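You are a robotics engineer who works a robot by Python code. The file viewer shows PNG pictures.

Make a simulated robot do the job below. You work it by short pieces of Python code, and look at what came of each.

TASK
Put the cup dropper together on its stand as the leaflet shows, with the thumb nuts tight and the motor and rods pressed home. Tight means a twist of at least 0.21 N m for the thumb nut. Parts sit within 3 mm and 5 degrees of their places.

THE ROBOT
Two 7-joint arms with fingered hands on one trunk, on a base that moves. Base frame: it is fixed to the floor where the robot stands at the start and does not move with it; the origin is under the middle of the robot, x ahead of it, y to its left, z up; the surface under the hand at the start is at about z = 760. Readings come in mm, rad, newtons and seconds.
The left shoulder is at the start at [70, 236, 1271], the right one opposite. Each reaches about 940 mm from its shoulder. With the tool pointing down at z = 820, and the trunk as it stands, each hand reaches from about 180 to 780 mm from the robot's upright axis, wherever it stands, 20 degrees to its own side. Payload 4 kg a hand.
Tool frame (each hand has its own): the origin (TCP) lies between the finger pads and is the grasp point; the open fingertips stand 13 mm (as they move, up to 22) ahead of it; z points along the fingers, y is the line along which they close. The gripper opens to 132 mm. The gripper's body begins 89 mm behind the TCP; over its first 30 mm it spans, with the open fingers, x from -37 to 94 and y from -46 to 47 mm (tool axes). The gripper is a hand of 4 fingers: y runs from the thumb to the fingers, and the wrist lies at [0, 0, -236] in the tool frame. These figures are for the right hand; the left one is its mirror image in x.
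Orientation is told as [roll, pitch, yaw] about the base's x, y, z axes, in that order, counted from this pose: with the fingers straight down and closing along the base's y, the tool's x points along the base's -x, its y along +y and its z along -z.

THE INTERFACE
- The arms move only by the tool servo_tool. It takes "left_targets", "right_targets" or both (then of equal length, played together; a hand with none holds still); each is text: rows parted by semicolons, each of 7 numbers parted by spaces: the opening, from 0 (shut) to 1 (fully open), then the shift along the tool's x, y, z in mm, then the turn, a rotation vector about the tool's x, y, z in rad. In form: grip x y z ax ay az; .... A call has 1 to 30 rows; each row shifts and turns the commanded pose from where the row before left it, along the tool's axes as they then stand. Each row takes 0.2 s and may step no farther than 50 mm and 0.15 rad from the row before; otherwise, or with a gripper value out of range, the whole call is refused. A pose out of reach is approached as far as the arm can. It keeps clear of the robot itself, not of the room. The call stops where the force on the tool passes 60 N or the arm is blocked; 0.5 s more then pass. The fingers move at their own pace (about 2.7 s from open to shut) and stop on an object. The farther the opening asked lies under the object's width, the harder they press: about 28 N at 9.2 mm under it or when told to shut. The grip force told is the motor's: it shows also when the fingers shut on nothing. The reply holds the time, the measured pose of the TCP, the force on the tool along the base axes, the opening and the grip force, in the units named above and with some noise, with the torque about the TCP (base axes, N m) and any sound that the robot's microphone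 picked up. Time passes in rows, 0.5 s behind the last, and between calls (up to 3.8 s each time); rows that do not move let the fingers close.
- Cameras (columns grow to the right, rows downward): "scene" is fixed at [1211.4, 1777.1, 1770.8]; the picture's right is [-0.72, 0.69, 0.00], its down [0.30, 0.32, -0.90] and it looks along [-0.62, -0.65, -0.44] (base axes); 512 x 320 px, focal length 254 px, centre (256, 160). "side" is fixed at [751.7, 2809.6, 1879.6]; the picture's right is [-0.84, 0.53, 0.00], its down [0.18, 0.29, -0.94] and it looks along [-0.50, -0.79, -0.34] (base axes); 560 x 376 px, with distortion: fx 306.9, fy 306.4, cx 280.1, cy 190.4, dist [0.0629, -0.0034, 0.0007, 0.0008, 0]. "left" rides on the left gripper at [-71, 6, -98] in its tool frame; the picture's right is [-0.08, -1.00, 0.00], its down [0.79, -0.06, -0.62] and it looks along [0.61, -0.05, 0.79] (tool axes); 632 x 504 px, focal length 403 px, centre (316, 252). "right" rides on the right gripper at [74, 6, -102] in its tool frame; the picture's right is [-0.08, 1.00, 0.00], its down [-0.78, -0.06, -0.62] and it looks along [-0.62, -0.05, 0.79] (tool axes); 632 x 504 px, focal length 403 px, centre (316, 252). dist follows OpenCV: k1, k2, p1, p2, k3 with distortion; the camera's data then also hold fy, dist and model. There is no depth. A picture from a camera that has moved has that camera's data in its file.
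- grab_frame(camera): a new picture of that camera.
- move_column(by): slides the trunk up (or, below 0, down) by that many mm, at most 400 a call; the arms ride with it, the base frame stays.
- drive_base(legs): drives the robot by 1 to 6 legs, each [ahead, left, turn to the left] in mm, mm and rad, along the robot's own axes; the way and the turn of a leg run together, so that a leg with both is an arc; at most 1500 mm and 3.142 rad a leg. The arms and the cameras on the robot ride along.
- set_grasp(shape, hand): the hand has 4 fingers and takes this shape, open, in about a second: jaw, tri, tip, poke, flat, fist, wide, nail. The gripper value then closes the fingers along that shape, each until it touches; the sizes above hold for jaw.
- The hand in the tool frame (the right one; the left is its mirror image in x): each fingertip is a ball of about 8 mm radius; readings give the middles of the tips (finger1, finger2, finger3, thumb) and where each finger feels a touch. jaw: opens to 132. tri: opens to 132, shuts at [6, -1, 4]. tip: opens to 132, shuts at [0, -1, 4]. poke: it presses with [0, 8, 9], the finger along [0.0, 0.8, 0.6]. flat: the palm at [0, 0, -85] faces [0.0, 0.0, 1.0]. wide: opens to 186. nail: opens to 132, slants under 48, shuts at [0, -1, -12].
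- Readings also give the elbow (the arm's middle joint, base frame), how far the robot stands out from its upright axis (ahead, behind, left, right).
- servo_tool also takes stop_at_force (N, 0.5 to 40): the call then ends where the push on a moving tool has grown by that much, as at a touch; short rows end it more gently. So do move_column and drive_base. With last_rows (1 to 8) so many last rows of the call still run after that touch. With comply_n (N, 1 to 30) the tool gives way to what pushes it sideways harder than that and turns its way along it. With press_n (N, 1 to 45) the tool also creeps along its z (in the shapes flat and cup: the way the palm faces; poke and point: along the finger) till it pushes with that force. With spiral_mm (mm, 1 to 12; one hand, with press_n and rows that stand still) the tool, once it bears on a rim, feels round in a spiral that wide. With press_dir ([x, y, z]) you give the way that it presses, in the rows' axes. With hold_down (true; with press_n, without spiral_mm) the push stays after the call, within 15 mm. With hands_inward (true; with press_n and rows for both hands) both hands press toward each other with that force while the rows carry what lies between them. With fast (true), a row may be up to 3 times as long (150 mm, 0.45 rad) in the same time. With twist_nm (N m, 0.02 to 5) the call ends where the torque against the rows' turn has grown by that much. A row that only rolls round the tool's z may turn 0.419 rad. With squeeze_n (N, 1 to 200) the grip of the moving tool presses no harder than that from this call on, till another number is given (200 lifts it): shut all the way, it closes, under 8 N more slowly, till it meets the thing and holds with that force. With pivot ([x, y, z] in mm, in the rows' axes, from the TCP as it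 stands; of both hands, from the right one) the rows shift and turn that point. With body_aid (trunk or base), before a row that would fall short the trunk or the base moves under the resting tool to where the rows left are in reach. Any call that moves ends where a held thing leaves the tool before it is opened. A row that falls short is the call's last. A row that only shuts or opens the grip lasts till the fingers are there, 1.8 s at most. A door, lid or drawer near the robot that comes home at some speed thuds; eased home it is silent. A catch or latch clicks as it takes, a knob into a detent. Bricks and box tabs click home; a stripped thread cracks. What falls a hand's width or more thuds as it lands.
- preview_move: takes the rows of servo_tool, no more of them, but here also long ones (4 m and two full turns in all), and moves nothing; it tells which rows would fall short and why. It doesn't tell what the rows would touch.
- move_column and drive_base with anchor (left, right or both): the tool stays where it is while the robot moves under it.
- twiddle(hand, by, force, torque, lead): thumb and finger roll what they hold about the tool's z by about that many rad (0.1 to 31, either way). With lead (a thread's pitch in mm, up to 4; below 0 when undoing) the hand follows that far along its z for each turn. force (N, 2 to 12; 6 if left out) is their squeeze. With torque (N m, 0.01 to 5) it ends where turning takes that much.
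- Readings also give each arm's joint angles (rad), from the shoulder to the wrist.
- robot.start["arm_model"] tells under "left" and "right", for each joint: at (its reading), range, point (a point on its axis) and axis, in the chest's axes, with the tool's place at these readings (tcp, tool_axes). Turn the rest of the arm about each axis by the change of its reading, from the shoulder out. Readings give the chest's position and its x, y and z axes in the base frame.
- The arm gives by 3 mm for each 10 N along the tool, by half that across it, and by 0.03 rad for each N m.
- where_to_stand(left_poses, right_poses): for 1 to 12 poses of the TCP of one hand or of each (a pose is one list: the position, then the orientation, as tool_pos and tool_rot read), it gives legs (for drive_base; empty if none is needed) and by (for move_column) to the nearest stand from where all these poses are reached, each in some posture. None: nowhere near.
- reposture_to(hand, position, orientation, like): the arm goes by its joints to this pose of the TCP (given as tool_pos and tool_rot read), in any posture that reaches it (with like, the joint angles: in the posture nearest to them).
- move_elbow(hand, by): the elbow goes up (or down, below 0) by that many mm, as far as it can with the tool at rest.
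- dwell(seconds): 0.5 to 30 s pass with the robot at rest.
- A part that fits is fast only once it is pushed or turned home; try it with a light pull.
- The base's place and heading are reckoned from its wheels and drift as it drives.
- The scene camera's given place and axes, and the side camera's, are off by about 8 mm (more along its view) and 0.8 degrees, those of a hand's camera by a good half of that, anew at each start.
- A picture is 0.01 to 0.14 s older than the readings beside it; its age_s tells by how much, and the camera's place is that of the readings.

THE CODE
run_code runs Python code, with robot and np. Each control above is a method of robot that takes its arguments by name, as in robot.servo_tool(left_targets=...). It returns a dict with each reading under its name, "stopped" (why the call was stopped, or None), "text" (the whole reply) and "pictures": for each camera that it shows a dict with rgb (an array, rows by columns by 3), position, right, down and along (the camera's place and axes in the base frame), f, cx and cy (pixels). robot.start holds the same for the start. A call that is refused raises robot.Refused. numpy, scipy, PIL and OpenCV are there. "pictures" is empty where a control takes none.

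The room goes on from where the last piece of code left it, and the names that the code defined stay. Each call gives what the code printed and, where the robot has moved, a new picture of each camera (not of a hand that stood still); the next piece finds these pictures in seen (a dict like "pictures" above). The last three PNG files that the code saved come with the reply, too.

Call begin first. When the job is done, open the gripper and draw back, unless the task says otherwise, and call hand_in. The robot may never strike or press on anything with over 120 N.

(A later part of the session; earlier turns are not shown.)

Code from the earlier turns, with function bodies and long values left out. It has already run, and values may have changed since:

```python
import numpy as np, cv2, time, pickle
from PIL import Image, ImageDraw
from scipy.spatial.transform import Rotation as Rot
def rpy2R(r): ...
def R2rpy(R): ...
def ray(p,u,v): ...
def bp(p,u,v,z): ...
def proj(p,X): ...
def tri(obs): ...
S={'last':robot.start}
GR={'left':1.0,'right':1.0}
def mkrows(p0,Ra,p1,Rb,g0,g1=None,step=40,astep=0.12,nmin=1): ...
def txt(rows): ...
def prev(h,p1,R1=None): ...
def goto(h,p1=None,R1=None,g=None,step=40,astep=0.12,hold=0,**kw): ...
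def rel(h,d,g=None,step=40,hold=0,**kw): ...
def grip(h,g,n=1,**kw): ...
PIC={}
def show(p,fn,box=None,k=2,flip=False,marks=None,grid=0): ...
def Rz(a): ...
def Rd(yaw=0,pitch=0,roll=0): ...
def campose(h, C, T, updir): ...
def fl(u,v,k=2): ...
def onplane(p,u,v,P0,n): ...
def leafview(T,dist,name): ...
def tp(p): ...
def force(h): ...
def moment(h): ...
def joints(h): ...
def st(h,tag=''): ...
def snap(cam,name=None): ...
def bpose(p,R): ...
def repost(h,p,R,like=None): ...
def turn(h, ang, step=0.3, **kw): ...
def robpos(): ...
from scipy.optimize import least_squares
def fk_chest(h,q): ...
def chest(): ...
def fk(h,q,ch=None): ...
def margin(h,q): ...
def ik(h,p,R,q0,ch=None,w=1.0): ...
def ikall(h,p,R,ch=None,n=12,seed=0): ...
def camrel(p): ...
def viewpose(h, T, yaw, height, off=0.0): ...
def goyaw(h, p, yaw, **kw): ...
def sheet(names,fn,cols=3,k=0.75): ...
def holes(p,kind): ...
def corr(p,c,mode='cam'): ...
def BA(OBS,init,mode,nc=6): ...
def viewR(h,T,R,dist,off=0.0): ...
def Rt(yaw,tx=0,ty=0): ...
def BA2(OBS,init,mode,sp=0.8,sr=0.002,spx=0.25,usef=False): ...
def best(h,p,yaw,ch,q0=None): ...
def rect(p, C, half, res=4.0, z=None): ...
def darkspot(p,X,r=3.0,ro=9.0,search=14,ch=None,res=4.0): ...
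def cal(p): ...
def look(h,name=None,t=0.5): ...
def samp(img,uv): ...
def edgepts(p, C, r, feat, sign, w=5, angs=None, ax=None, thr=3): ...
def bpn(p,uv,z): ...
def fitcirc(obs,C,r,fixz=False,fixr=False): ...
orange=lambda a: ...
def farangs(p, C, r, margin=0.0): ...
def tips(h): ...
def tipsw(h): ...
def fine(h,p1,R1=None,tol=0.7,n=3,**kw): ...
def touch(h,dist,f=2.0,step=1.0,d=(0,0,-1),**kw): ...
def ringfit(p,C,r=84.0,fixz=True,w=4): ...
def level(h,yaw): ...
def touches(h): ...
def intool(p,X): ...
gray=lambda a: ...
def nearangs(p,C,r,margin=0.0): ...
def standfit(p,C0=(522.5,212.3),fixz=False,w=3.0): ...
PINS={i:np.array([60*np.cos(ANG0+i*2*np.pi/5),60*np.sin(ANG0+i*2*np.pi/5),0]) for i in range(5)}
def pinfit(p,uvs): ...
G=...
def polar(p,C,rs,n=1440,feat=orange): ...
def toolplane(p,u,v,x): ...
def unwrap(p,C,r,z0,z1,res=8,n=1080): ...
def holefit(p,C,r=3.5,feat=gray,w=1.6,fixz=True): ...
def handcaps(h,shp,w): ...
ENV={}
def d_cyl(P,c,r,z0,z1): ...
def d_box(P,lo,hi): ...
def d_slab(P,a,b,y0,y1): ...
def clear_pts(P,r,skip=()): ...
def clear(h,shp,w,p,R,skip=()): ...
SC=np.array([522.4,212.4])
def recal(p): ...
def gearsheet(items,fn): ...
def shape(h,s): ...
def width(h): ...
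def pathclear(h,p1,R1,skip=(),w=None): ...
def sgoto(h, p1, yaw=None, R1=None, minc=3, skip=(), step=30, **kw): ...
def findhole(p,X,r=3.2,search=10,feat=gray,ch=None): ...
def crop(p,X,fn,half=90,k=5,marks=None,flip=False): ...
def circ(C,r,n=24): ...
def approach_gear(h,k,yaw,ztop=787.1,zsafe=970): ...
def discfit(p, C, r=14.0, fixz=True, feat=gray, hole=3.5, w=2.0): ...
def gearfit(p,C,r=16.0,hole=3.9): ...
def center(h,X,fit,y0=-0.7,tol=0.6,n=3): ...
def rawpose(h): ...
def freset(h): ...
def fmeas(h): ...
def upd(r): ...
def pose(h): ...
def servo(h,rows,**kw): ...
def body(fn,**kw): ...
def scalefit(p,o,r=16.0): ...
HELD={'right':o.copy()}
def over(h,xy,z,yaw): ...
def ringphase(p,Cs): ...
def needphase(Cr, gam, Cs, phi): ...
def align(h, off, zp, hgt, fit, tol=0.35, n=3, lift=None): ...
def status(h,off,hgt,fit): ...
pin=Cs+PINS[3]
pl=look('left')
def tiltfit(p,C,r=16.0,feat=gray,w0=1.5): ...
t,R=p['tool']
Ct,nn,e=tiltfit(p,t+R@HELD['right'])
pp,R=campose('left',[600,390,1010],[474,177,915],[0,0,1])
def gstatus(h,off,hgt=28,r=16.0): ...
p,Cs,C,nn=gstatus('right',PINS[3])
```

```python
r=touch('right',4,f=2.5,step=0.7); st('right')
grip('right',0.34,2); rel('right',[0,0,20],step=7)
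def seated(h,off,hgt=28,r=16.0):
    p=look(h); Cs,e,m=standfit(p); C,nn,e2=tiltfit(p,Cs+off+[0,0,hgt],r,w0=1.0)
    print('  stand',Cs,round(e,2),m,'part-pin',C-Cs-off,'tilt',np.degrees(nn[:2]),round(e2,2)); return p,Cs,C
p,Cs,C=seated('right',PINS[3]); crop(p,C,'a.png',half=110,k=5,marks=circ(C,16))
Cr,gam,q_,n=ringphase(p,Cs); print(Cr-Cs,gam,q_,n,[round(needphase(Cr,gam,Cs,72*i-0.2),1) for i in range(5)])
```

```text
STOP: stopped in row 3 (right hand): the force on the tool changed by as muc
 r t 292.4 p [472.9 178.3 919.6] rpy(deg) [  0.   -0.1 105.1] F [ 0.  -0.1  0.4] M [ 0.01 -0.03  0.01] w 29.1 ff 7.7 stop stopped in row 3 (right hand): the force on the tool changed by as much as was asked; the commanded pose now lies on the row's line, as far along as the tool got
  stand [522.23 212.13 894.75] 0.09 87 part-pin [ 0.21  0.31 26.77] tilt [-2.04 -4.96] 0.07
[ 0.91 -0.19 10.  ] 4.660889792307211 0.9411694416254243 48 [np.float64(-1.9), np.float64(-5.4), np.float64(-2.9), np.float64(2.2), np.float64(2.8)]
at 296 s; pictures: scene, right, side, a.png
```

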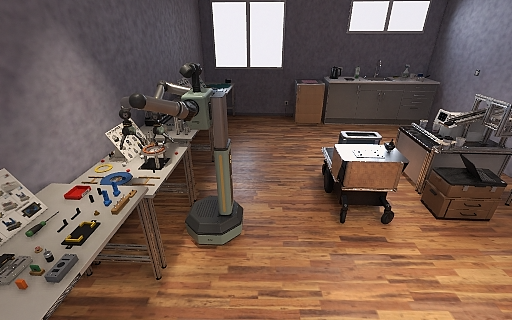

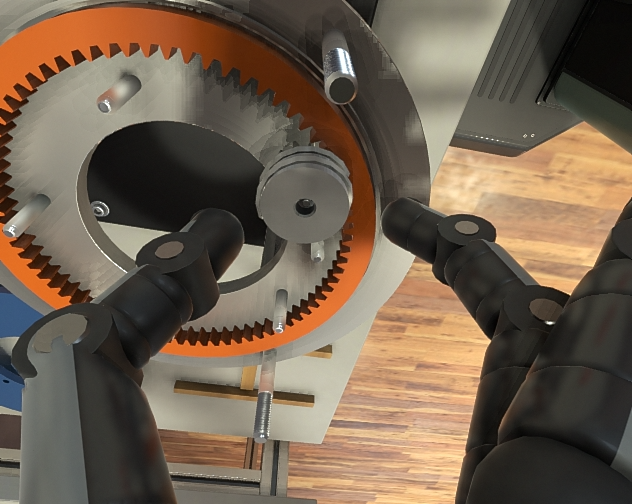

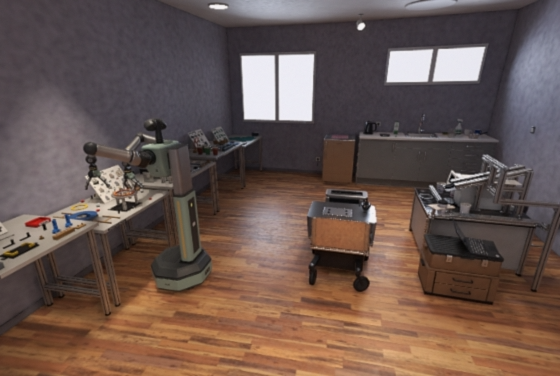

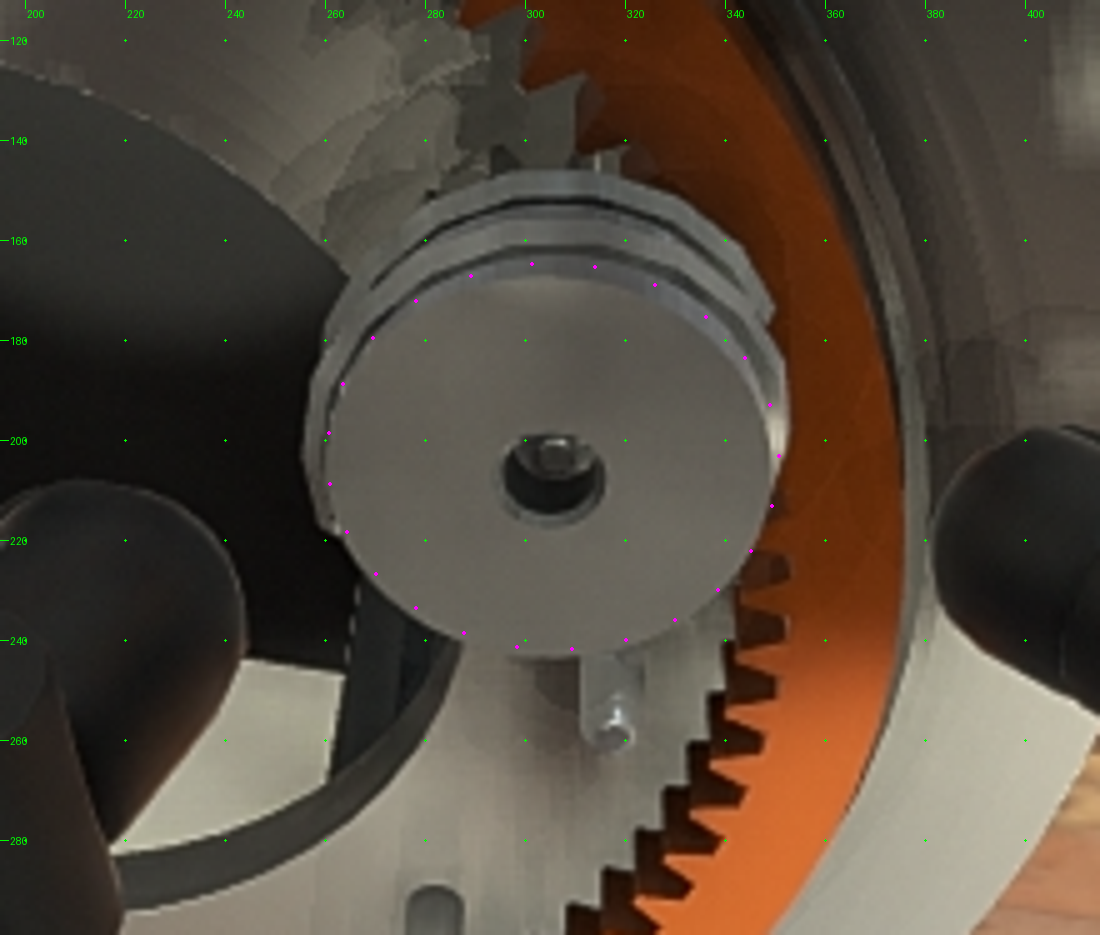

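```python
def multifit(p,C0,r=16.0,feat=gray,span=(-2.5,-1.2,0,1.2,2.5),lat=(-1,0,1)):
    # level disc: try several starts along the line of sight, keep the best
    C0=np.array(C0,float);v=C0-p['position'];v/=np.linalg.norm(v);hz=np.array([v[0],v[1],0]);hz/=np.linalg.norm(hz);best_=None
    for s_ in span:
      for l_ in lat:
        C=C0+v*s_+hz*l_
        for it in range(3):
            uv,a=edgepts(p,C,r,feat,0,w=0.9 if it<1 else 0.5,thr=0.5,angs=np.arange(0,360,4))
            if len(uv)<10: break
            s=least_squares(lambda x:np.linalg.norm(bpn(p,uv,x[2])[:,:2]-x[:2],axis=1)-r,C,loss='cauchy',f_scale=0.1);C=s.x
        else:
            sc=np.exp(-(s.fun/0.06)**2).sum()/90
            if best_ is None or sc>best_[0]: best_=(sc,C)
    return best_[1],round(best_[0],2)
C,sc=multifit(p,Cs+PINS[3]+[0,0,28]); print(C-Cs-PINS[3],sc)
rel('right',[0,0,30],step=10); p=look('right'); Cs,e,m=standfit(p); C,sc=multifit(p,Cs+PINS[3]+[0,0,28]); print(Cs,C-Cs-PINS[3],sc)
ENV['pg3']=(d_cyl,SC+PINS[3][:2],17.5,895,924)
def gearfit2(p,X):
    C,sc=multifit(p,X); return C,sc
def approach_gear(h,k,yaw,ztop=787.1,zsafe=990):
    p0,_=pose(h)
    if p0[2]<zsafe-3: sgoto(h,[p0[0],p0[1],zsafe])
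    sgoto(h,[*G[k][:2],zsafe],yaw); sgoto(h,[*G[k][:2],ztop+35],yaw,skip=(k,))
    p=look(h,k+'_h'); f=findhole(p,[*G[k][:2],ztop]); print('hover',f)
    if f is None: return None,None,None
    C,sc=multifit(p,f[0]); print(C,sc)
    if sc<0.45: C=f[0]
    t,R=p['tool']; d=C-t-R@[0,-0.8,0]; G[k]=C; ENV[k]=(d_cyl,C[:2].copy(),17.5,760,788)
    rel(h,[d[0],d[1],0]); r=rel(h,[0,0,d[2]-1.3],step=5,stop_at_force=3)
    p=look(h); f=findhole(p,C,search=6)
    return center(h,f[0],gearfit2,y0=-0.8,tol=0.7)
p,C,o=approach_gear('right','g1',125)
crop(p,C,'a.png',half=100,k=5,marks=np.vstack([circ(C,16),[C+[14*np.cos(a),14*np.sin(a),-28] for a in np.radians(np.arange(4,364,30))]]))
```

```text
[ 0.25  1.63 26.06] 0.75
[521.73 212.18 894.02] [ 0.26  1.43 26.33] 0.65
hover (array([ 632.63, -157.39,  787.1 ]), np.float64(3.533616718378675), np.float64(0.124656368815109))
[ 632.7  -156.21  786.09] 0.7
  off [ 0.09  1.7  -2.07] 0.75
  off [ 0.66 -0.63 -2.54] 0.84
at 308 s; pictures: scene, right, side, a.png
```

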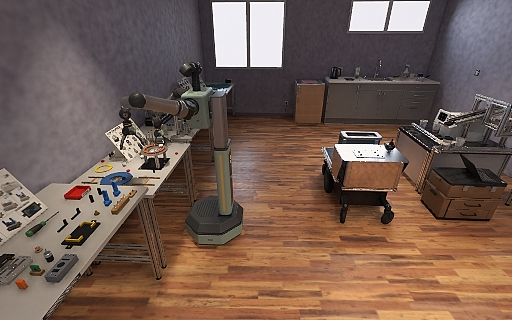

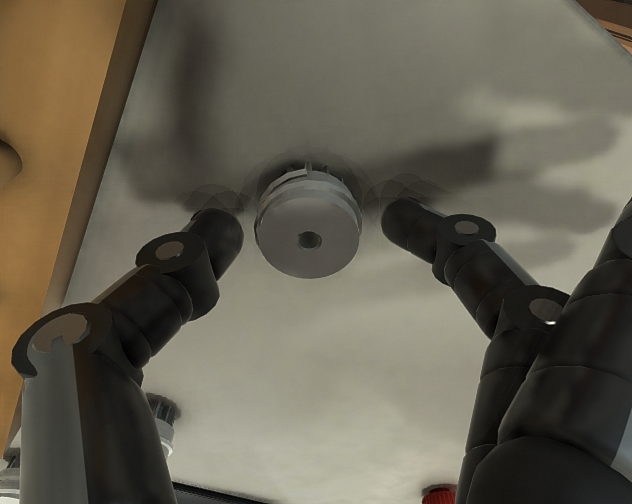

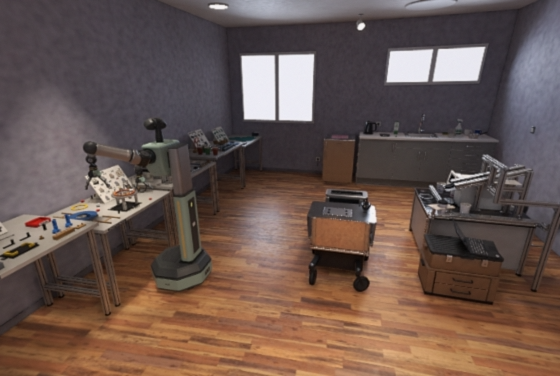

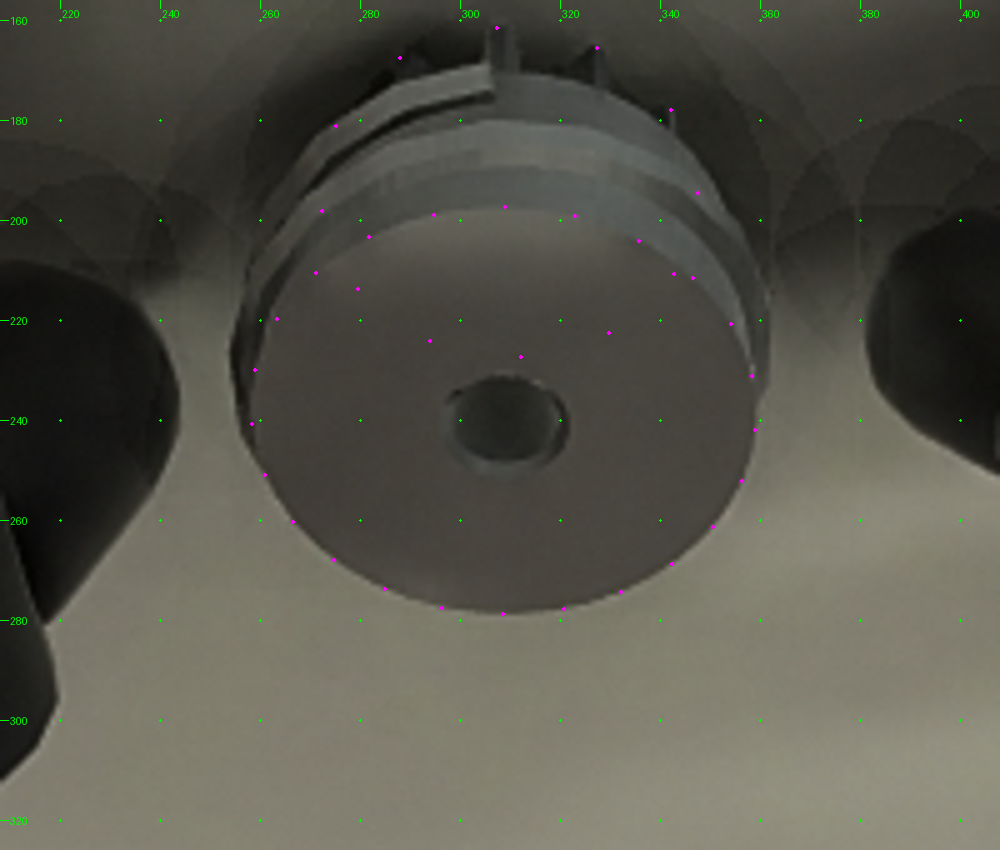

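```python
RG=15.76
def gearfit2(p,X): return multifit(p,X,RG)
rel('right',[0,0,2.5]); p,C,o=center('right',C,gearfit2,y0=-0.8,tol=0.7)
def take(h,o,fit,sq=8,g=0.1,lift=30):
    r=grip(h,g,4,squeeze_n=sq); print('  w',width(h),S['last'][h+'_finger_force'],touches(h))
    r=rel(h,[0,0,lift],step=6)
    p=look(h); t,R=p['tool']; C,sc=fit(p,t+R@o); HELD[h]=intool(p,C); print('  held',HELD[h],sc,'w',width(h)); return p,C
p,C=take('right',o,gearfit2); del ENV['g1']
def toothphase(p,C,hgt=28,r=14.0):
    # angle (mod 30) of the tooth tips on the camera's side, by the symmetry of the picture's profile
    fa=np.degrees(np.arctan2(*(p['position']-C)[1::-1])); a=np.radians(fa+np.arange(-45,45,0.5))
    P_=np.array([[C+[r*np.cos(x),r*np.sin(x),-hgt+dz] for x in a] for dz in(0.7,1.2,1.8)])
    s=samp(gray(p['rgb'].astype(float)),proj(p,P_)).mean(0); s=np.abs(s-np.median(s))
    z=(s*np.exp(12j*a)).sum(); return np.degrees(np.angle(z))/12%30,abs(z)/s.sum()
print(toothphase(p,C))
crop(p,C,'a.png',half=100,k=5,marks=np.vstack([circ(C,RG),[C+[14*np.cos(a),14*np.sin(a),-28] for a in np.radians(np.arange(4,364,30))]]))
```

```text
off [-0.26 -0.98  0.82] 0.44
  w 30.8 8.0 [None, [1.1, 16.3, 4.9], None, [2.2, -17.6, 3.3]]
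  held [ 1.84 -0.5  -2.11] 0.86 w 30.3
(np.float64(5.581281350306178), np.float64(0.3801894499137721))
at 313 s; pictures: scene, right, side, a.png
```

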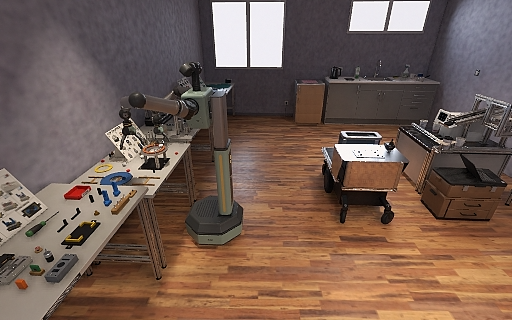

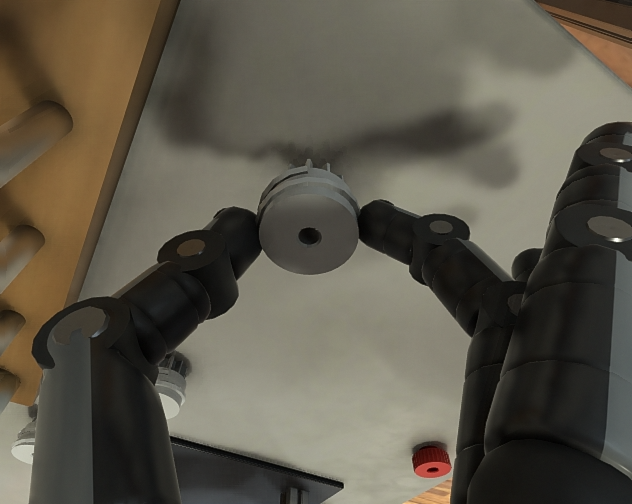

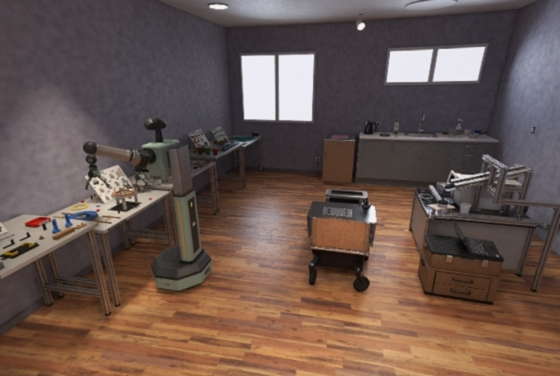

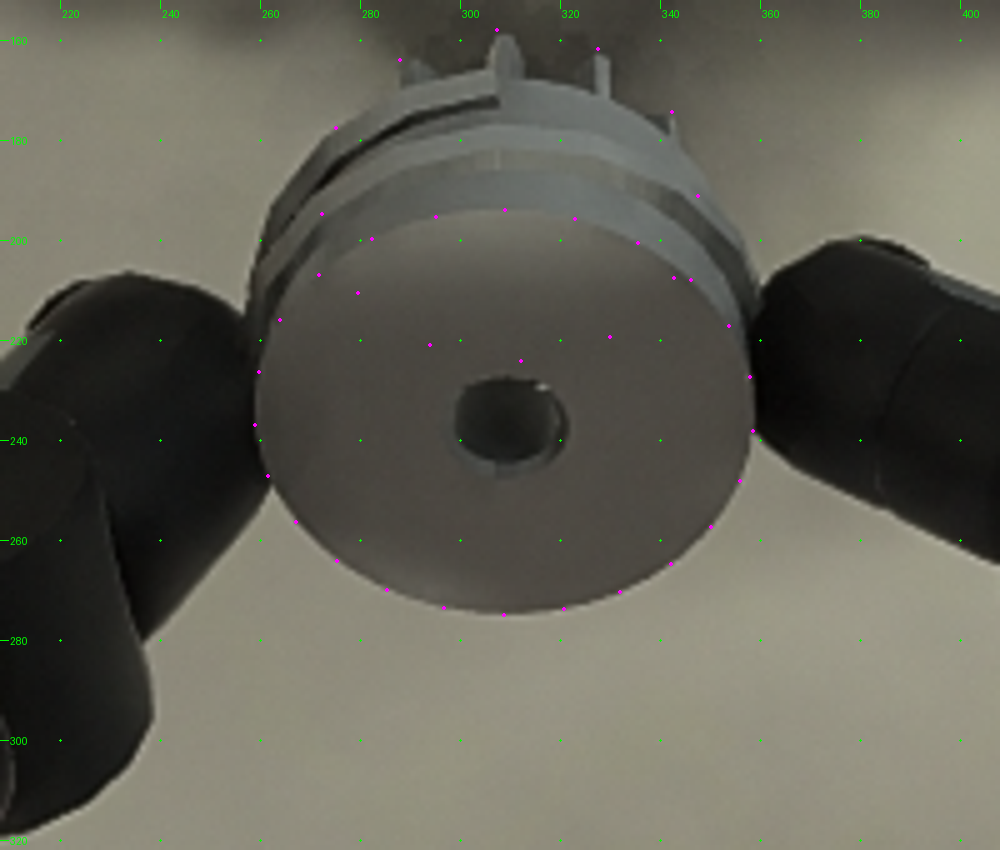

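```python
def heldfit(p,o,r=None):
    t,R=p['tool']; C,sc=multifit(p,t+R@o,RG if r is None else r,span=(-1,0,1),lat=(0,))
    if sc<0.5: C=t+R@o
    return intool(p,C),sc,C
def curyaw(h): return np.degrees(R2rpy(pose(h)[1])[2])
def lower(h,off,hgt,fit,dist,f=2.5,tries=4):
    for i in range(tries):
        r=touch(h,dist,f=f,step=1.2)
        p=look(h); Cs,e,m=standfit(p); t,R=p['tool']; C=t+R@HELD[h]; left=C[2]-hgt-Cs[2]; F=force(h)
        print('  left %.1f'%left,'F',F,'d',Cs[:2]+off[:2]-C[:2])
        if left<1.2: return True,p,Cs
        if np.hypot(*F[:2])>1.0: rel(h,[*(F[:2]/np.hypot(*F[:2])*0.9),0],hold=1)
        elif r['stopped'] and i>0: return False,p,Cs
        dist=left+2
    return False,p,Cs
def place_gear(h,i,yaw,phase0,yaw0):
    p0,_=pose(h); sgoto(h,[p0[0],p0[1],995],step=20,minc=0)
    sgoto(h,over(h,SC+PINS[i][:2],995,yaw),yaw,step=25); sgoto(h,over(h,SC+PINS[i][:2],972,yaw),yaw,step=10)
    p=look(h); Cs,e,m=standfit(p); Cr,gam,q_,n=ringphase(p,Cs); need=needphase(Cr,gam,Cs,72*i-0.2)
    have=phase0+curyaw(h)-yaw0; dy=(need-have+15)%30-15; print('ring',Cr-Cs,gam,q_,n,'need',need,'turn',dy)
    turn(h,np.radians(dy),pivot=list(map(float,HELD[h])))
    p,Cs,d,gap=align(h,PINS[i],24,28,heldfit,n=1,tol=0.6)
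    rel(h,[0,0,-(gap-4)],step=5)
    p,Cs,d,gap=align(h,PINS[i],24,28,heldfit,tol=0.55)
    ok,p,Cs=lower(h,PINS[i],28,heldfit,gap+26)
    crop(p,Cs+PINS[i]+[0,0,28],'a.png',half=110,k=4)
    return ok
ok=place_gear('right',4,126,1.7,curyaw('right')); print(ok)
```

```text
ring [ 0.86  0.03 10.  ] 4.525917087158512 0.9581990281224901 53 need 2.0922436655324645 turn -0.5244888066768567
  stand [522.73 211.45 894.94] 0.09 83 held [ 2.19  0.18 -2.03] 0.59 d [ 0.69 -0.36] gap 27.9
  stand [522.66 211.56 895.7 ] 0.1 80 held [ 2.02  0.28 -1.71] 0.68 d [0.03 0.08] gap 26.7
  stand [522.57 211.79 893.87] 0.12 78 held [ 2.   -0.05 -1.94] 0.56 d [-0.53  0.04] gap 6.2
  STOP: stopped in row 13 (right hand): the force on the tool changed by as mu
  left 15.9 F [-2.36  1.15 -0.2 ] d [0.3  0.51]
  STOP: stopped in row 6 (right hand): the force on the tool changed by as muc
  left 11.1 F [-2.02  2.08  2.7 ] d [1.1  0.03]
  STOP: stopped in row 4 (right hand): the force on the tool changed by as muc
  left 9.8 F [-1.21  0.61  1.6 ] d [ 1.79 -1.01]
  STOP: stopped in row 5 (right hand): the force on the tool changed by as muc
  left 4.5 F [ 0.42  0.43 -0.1 ] d [ 2.95 -1.83]
False
at 337 s; pictures: scene, right, side, a.png
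```

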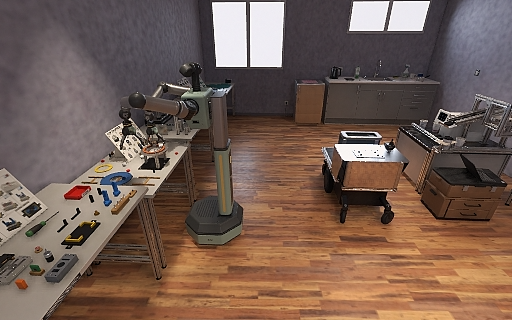

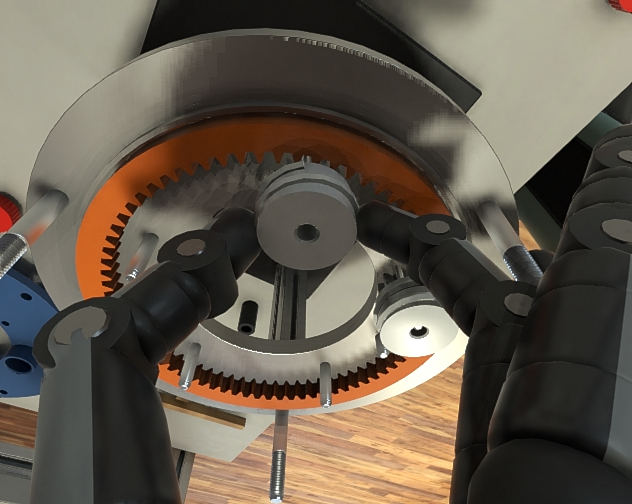

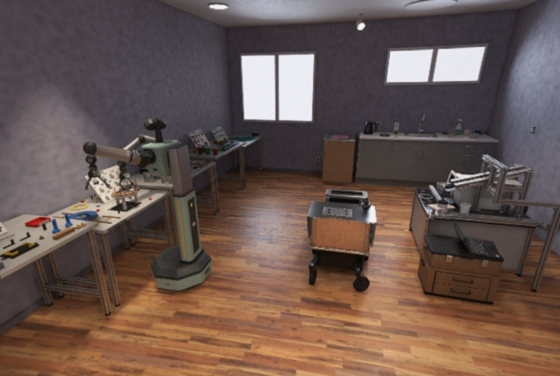

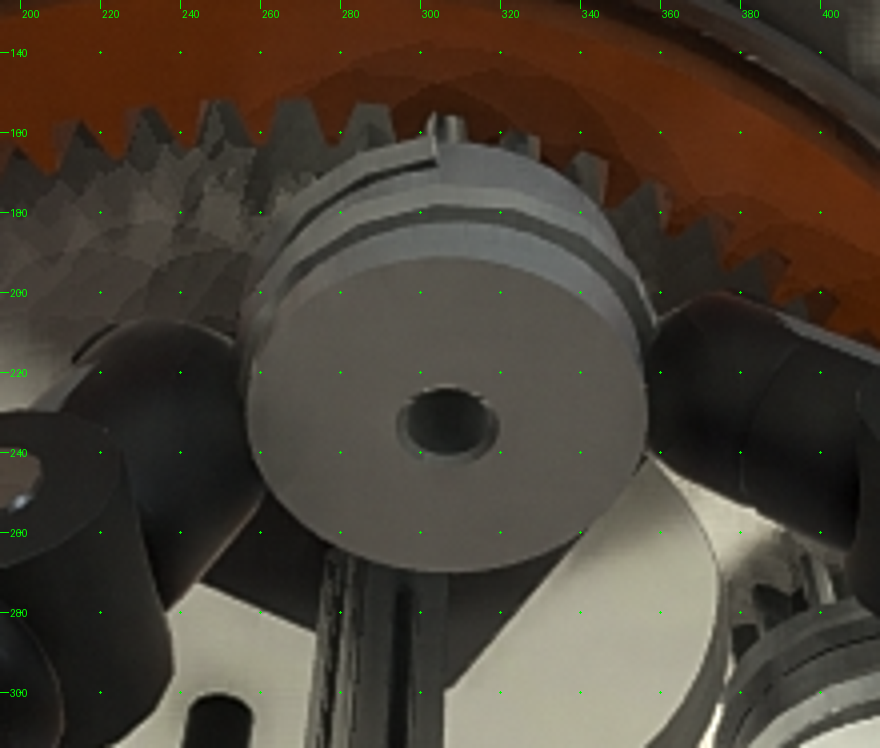

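```python
p,Cs,C,nn=gstatus('right',PINS[4],r=RG)
r=touch('right',7,f=3,step=0.8); p,Cs,C,nn=gstatus('right',PINS[4],r=RG); st('right')
crop(p,C,'a.png',half=110,k=4)
```

```text
stand [522.15 210.27 896.21] 0.11 69 held [ 3.26 -1.03 -2.07] 0.01 tilt [-1.85  2.42] d [ 1.68 -1.63] bottom over plate 4.3 F [-0.73  0.98 -0.8 ]
  STOP: stopped in row 9 (right hand): the force on the tool changed by as muc
  stand [522.19 211.14 895.33] 0.1 64 held [ 3.67 -0.93 -2.19] 0.02 tilt [-0.69  0.86] d [ 1.13 -1.25] bottom over plate -0.3 F [-0.37  0.91  0.9 ]
 r t 340.7 p [536.5 157.7 920.9] rpy(deg) [  0.2  -0.1 125.4] F [-0.4  0.9  0.9] M [-0.08 -0.01 -0.22] w 28.9 ff 8.3 stop None
at 341 s; pictures: scene, right, side, a.png
```

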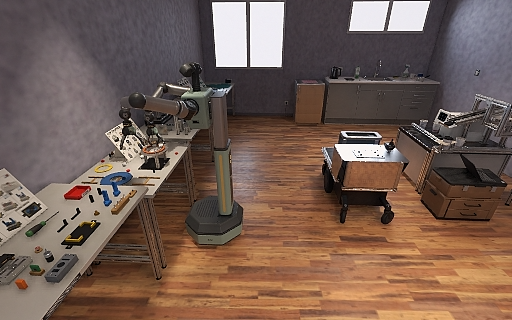

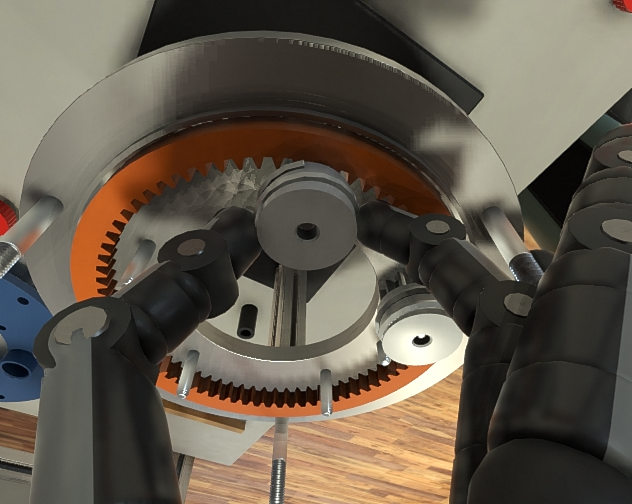

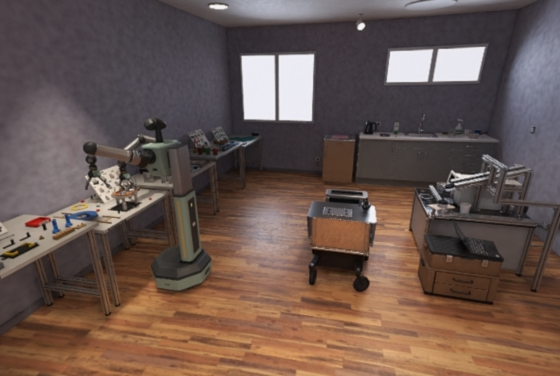

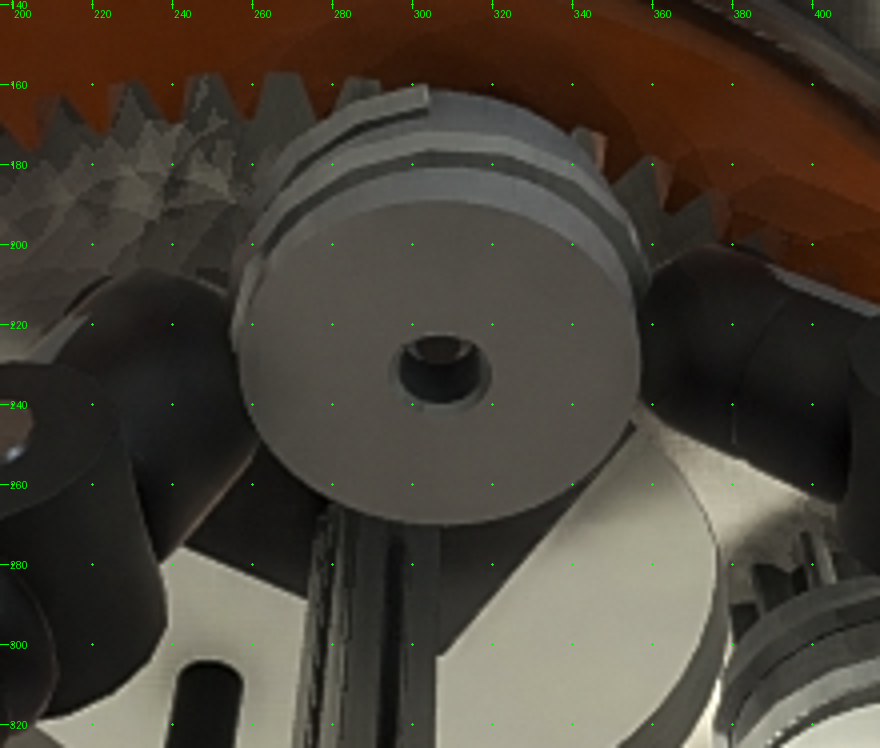

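```python
print(touches('right')); print(tips('right')); print(tipsw('right'), SC+97*np.array([np.cos(np.radians(240)),np.sin(np.radians(240))]))
grip('right',0.34,2); st('right'); print(touches('right'),tips('right').ravel()); rel('right',[0,0,40],step=7); st('right')
def seated(h,off,hgt=28,r=RG):
    p=look(h); Cs,e,m=standfit(p); C,sc=multifit(p,Cs+off+[0,0,hgt],r)
    print('  stand',Cs,round(e,2),m,'part-pin',C-Cs-off,sc); return p,Cs,C
p,Cs,C=seated('right',PINS[4])
Cr,gam,q_,n=ringphase(p,Cs); print(Cr-Cs,gam,q_,n,[round(needphase(Cr,gam,Cs,72*i-0.2),1) for i in range(5)])
```

```text
[None, [2.0, 15.7, 4.7], [-17.0, 70.7, -25.5], [1.2, -18.4, 4.0]]
[[ 23.3  89.   -1.1]
 [ -0.1  20.2   5.5]
 [-22.9  78.3   3.1]
 [ -0.1 -25.9   4. ]]
[[477.5   87.14 922.18]
 [519.98 146.09 915.42]
 [459.42 130.99 918.04]
 [557.55 172.8  916.78]] [473.9 128.4]
 r t 342.6 p [536.5 157.7 920.9] rpy(deg) [ -0.1  -0.1 125.9] F [-0.1 -1.  -1.3] M [0.01 0.01 0.  ] w 44.1 ff 0.0 stop None
None [ 23.  101.2 -10.4  -0.1  29.9   4.6 -23.5 102.8 -13.1   0.2 -31.9   3.6]
 r t 344.2 p [536.8 157.8 961.5] rpy(deg) [ -0.1  -0.1 125.9] F [-0.1  0.1 -0.3] M [-0.02  0.02  0.01] w 44.1 ff 0.0 stop None
  stand [521.9  211.63 895.07] 0.12 88 part-pin [-0.25 -0.18 29.65] 0.63
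[ 0.65  0.03 10.  ] 4.500600470378598 0.9940616607593908 43 [np.float64(-1.8), np.float64(-4.9), np.float64(-4.0), np.float64(-0.3), np.float64(1.0)]
at 345 s; pictures: scene, right, side
```

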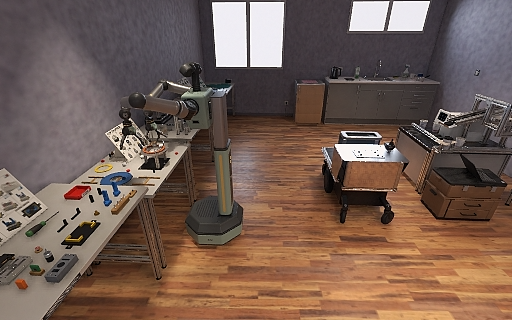

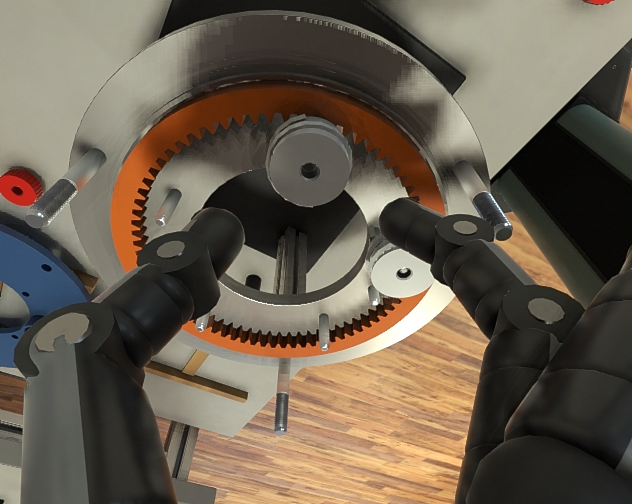

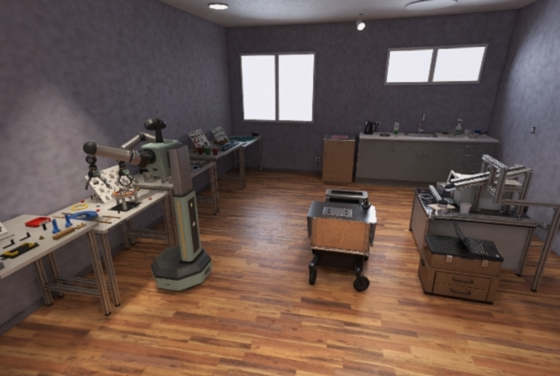

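```python
_hc=handcaps
def handcaps(h,shp,w):
    if not shp.endswith('+'): return _hc(h,shp,w)
    c=_hc(h,shp[:-1],w);ex=[]
    for x in(23,-23):
        for pts in([(x,74,5),(x,72,-20),(x,63,-50),(x,36,-95)],[(x,89,-1),(x,83,-26),(x,68,-53),(x,36,-95)]):
            rs=[8,11,12.5,13]
            for a,b,ra,rb in zip(pts[:-1],pts[1:],rs[:-1],rs[1:]):
                for s in np.linspace(0,1,6): ex.append([*(np.array(a)+(np.array(b)-np.array(a))*s),ra+(rb-ra)*s])
    return np.vstack([c,ex])
ENV['pg4']=(d_cyl,SC+PINS[4][:2],17.5,895,924)
def yawtable(h,shp,w,p,skip,rng=range(-120,240,15)): return [(yw,int(min(clear(h,shp,w,np.array(p)+[0,0,dz],Rd(np.radians(yw)),skip=skip)[0][0] for dz in(0,12,25)))) for yw in rng]
print('p0',yawtable('right','tip+',44,[*(SC+PINS[0][:2]),922],('pin0','ring','plate','legs')))
ENV['pg0']=(d_cyl,SC+PINS[0][:2],17.5,895,924)
print('p1',yawtable('right','tip+',44,[*(SC+PINS[1][:2]),922],('pin1','ring','plate','legs')))
ENV['pg1']=(d_cyl,SC+PINS[1][:2],17.5,895,924)
print('p2',yawtable('left','tip+',44,[*(SC+PINS[2][:2]),922],('pin2','ring','plate','legs')))
del ENV['pg0'],ENV['pg1']
ENV['nutB']=(d_cyl,(703,355),14,760,776)
for k,h in(('g2','right'),('g3','right'),('g4','left')): print(k,yawtable(h,'tip+',46,G[k]+[0,0,-2],(k,'table')+(('g2',) if k=='g3' else ())))
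```

```text
p0 [(-120, 5), (-105, -3), (-90, -12), (-75, -4), (-60, 5), (-45, 8), (-30, 8), (-15, 12), (0, 13), (15, -3), (30, 4), (45, 1), (60, 0), (75, -4), (90, -13), (105, -4), (120, -14), (135, -12), (150, -10), (165, -15), (180, -1), (195, 16), (210, 22), (225, 14)]
p1 [(-120, -14), (-105, -1), (-90, 15), (-75, 22), (-60, 24), (-45, 30), (-30, 37), (-15, 28), (0, 19), (15, 12), (30, 8), (45, -8), (60, -2), (75, 0), (90, -9), (105, 8), (120, -2), (135, -1), (150, 1), (165, -3), (180, -1), (195, -15), (210, -9), (225, -13)]
p2 [(-120, -2), (-105, -5), (-90, -15), (-75, -6), (-60, -15), (-45, -10), (-30, 5), (-15, -2), (0, -12), (15, -3), (30, 9), (45, 20), (60, 26), (75, 17), (90, 11), (105, 8), (120, 9), (135, 8), (150, -8), (165, -15), (180, -10), (195, -15), (210, -8), (225, -1)]
g2 [(-120, -13), (-105, -13), (-90, -21), (-75, -13), (-60, -23), (-45, -13), (-30, -3), (-15, 0), (0, 5), (15, 8), (30, 11), (45, 7), (60, 13), (75, 12), (90, 5), (105, 0), (120, 7), (135, 13), (150, -6), (165, -16), (180, 0), (195, 3), (210, -8), (225, -13)]
g3 [(-120, -7), (-105, -7), (-90, -5), (-75, -7), (-60, -3), (-45, -10), (-30, -18), (-15, -17), (0, -7), (15, 4), (30, -16), (45, -28), (60, -24), (75, -29), (90, -20), (105, 0), (120, 22), (135, 29), (150, 13), (165, -5), (180, -15), (195, -13), (210, -16), (225, -13)]
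g4 [(-120, -2), (-105, 15), (-90, 30), (-75, 12), (-60, -3), (-45, -4), (-30, 11), (-15, 25), (0, 14), (15, 4), (30, 3), (45, 12), (60, 6), (75, 20), (90, 36), (105, 41), (120, 45), (135, 28), (150, 12), (165, -5), (180, -12), (195, -12), (210, -12), (225, -13)]
at 345 s; pictures: none, as the robot has not moved
```

```python
def phasecrop(p,C,ph,fn='a.png'):
    fa=np.degrees(np.arctan2(*(p['position']-C)[1::-1]))
    rows=[]
    im=np.vstack([unwrap(p,C,15.9,C[2]-18,C[2]+1,res=8,n=2880),unwrap(p,C,14,C[2]-31,C[2]-18,res=8,n=2880)])
    a0=int(fa-70)//10*10; im=np.roll(im,-a0*8,axis=1)[:,:1200]; im=np.clip((im.astype(float)-im[-110:].min())*255/(np.percentile(im[-110:],99.5)-im[-110:].min()),0,255).astype(np.uint8)
    im=Image.fromarray(im); d=ImageDraw.Draw(im)
    for a in range(0,150,10): d.text((a*8+2,238),str((a0+a)%360),fill=(255,0,0)); d.line([(a*8,228),(a*8,256)],fill=(255,0,0))
    im.save(fn)
p,C,o=approach_gear('right','g2',128)
p,C=take('right',o,gearfit2,g=0.19); del ENV['g2']; print(tips('right').ravel(),curyaw('right'))
phasecrop(p,C,0); crop(p,C,'b.png',half=100,k=4,marks=circ(C,RG))
```

```text
hover (array([636.71,  18.06, 787.1 ]), np.float64(3.528599004037261), np.float64(0.11708646793308342))
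[636.44  19.03 786.21] 0.79
  off [ 2.5  -1.62 -1.26] 0.8
  off [ 0.57 -0.7  -1.25] 0.76
  w 29.5 8.3 [None, [-1.4, 16.5, 4.6], None, [1.3, -17.7, 3.8]]
  held [ 0.37  0.02 -1.77] 0.59 w 29.5
[ 23.3  79.7   3.6   0.2  22.1   5.  -22.2  81.2   3.2   0.1 -23.6   3.1] 127.76958831417357
at 358 s; pictures: scene, right, side, a.png, b.png
```

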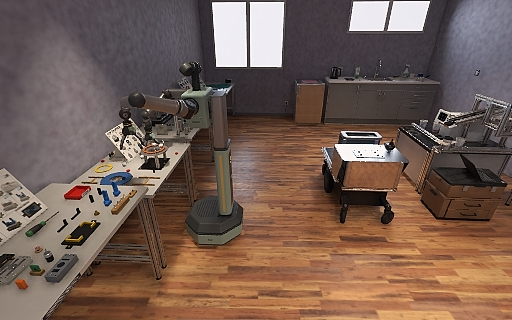

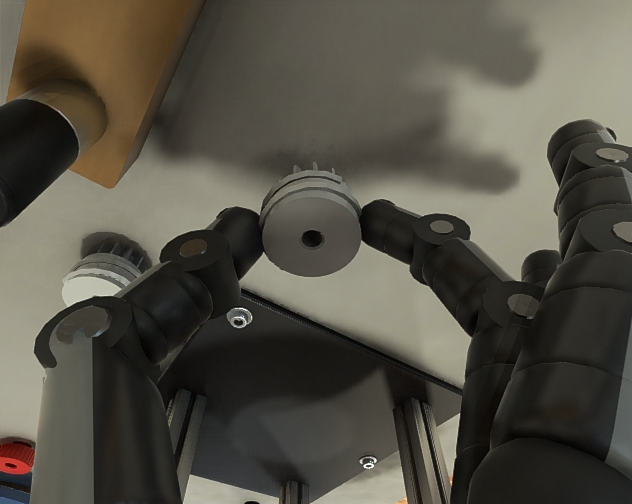

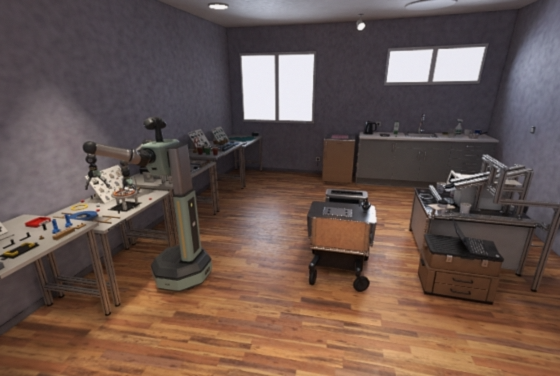

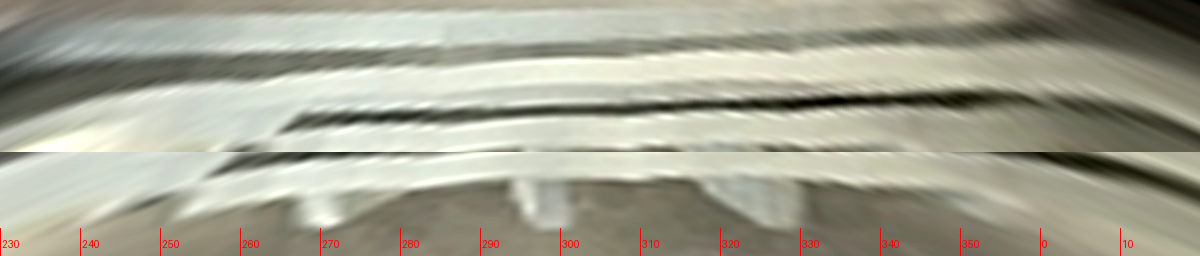

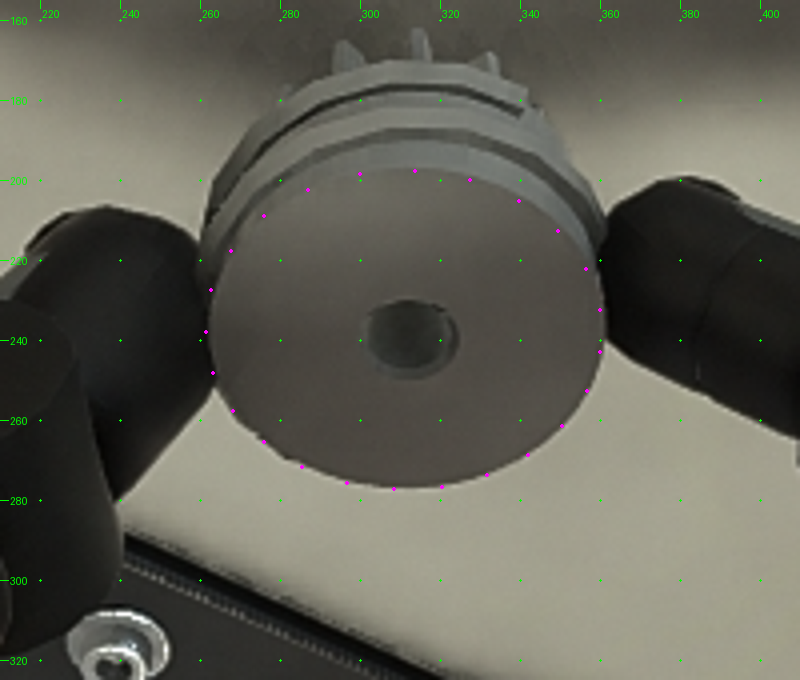

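```python
def tiltfit2(p,C0,r,n0=(0,0,1.),feat=gray):
    C0=np.array(C0,float);v=C0-p['position'];v/=np.linalg.norm(v);best_=None
    def axes(x): Rr=Rot.from_rotvec([x[3],x[4],0]).as_matrix(); return Rr[:,0],Rr[:,1],Rr[:,2]
    for s_ in(0,-1.2,1.2):
      for tx,ty in((0,0),(.035,0),(-.035,0),(0,.035),(0,-.035)):
        x=np.r_[C0+v*s_,-n0[1]+tx,n0[0]+ty]
        for it in range(3):
            e1,e2,n=axes(x); uv,a=edgepts(p,x[:3],r,feat,0,w=0.9 if it<1 else 0.5,thr=0.5,angs=np.arange(0,360,4),ax=(e1,e2))
            if len(uv)<10: break
            d=p['along']+((uv[:,:1]-p['cx'])/p['f'])*p['right']+((uv[:,1:]-p['cy'])/p['f'])*p['down']
            def f(x):
                n=axes(x)[2];P_=p['position']+d*(((x[:3]-p['position'])@n)/(d@n))[:,None];return np.linalg.norm(P_-x[:3],axis=1)-r
            s=least_squares(f,x,loss='cauchy',f_scale=0.1,x_scale=[1,1,1,.02,.02],max_nfev=15);x=s.x
        else:
            sc=np.exp(-(s.fun/0.06)**2).sum()/90
            if best_ is None or sc>best_[0]: best_=(sc,x.copy())
    return best_[1][:3],axes(best_[1])[2],round(best_[0],2)
def upright(h,r,feat=gray,maxdeg=6):
    p=look(h);t,R=p['tool'];C,n,sc=tiltfit2(p,t+R@HELD[h],r,feat=feat); print('  tilt',np.degrees(n[:2]),intool(p,C),sc)
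    if sc>0.6:
        HELD[h]=intool(p,C); rv=np.cross(n,[0,0,1.])
        if 0.4<np.degrees(np.linalg.norm(rv))<maxdeg: servo(h,[[GR[h],0,0,0,*(R.T@rv)]],pivot=list(map(float,HELD[h])))
def place_gear(h,i,yaw,phase0,yaw0):
    p0,_=pose(h); sgoto(h,[p0[0],p0[1],995],step=20,minc=0)
    sgoto(h,over(h,SC+PINS[i][:2],995,yaw),yaw,step=25); sgoto(h,over(h,SC+PINS[i][:2],972,yaw),yaw,step=10)
    p=look(h); Cs,e,m=standfit(p); Cr,gam,q_,n=ringphase(p,Cs); need=needphase(Cr,gam,Cs,72*i-0.2)
    have=phase0+curyaw(h)-yaw0; dy=(need-have+15)%30-15; print('ring',Cr-Cs,gam,q_,n,'need',need,'turn',dy)
    turn(h,np.radians(dy),pivot=list(map(float,HELD[h])))
    upright(h,RG)
    p,Cs,d,gap=align(h,PINS[i],24,28,heldfit,n=1,tol=0.6)
    rel(h,[0,0,-(gap-4)],step=5)
    p,Cs,d,gap=align(h,PINS[i],24,28,heldfit,tol=0.55)
    ok,p,Cs=lower(h,PINS[i],28,heldfit,gap+26); print(touches(h),moment(h))
    crop(p,Cs+PINS[i]+[0,0,28],'a.png',half=110,k=4)
    return ok
ok=place_gear('right',0,218,-1.0,curyaw('right')); print(ok,joints('right'))
```

```text
ring [ 0.61 -0.3  10.  ] 4.536841888593634 0.9885358832681741 44 need -3.177536031190634 turn -2.647571882347677
  tilt [ 0.52 -0.94] [ 1.03  0.38 -2.49] 0.79
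  stand [523.37 212.72 895.44] 0.1 63 held [ 0.93  0.38 -2.36] 0.8 d [ 0.82 -0.35] gap 28.2
  stand [523.33 212.13 896.31] 0.08 66 held [ 1.03  0.37 -2.5 ] 0.76 d [-0.4 -0.6] gap 27.4
  stand [523.95 212.05 895.43] 0.1 69 held [ 0.86  0.36 -2.29] 0.69 d [ 0.7  -0.75] gap 4.6
  stand [523.84 212.69 896.59] 0.09 66 held [ 0.96  0.02 -2.4 ] 0.7 d [0.32 0.38] gap 3.3
  STOP: stopped in row 25 (right hand): the force on the tool changed by as mu
  left 0.3 F [-0.77 -0.37  1.3 ] d [-0.65  0.47]
[None, [0.1, 16.4, 4.8], None, [1.1, -16.7, 4.1]] [0.02 0.04 0.03]
True [ 1.84 -0.09 -2.14  1.47 -1.02  0.32 -2.19]
at 377 s; pictures: scene, right, side, a.png
```

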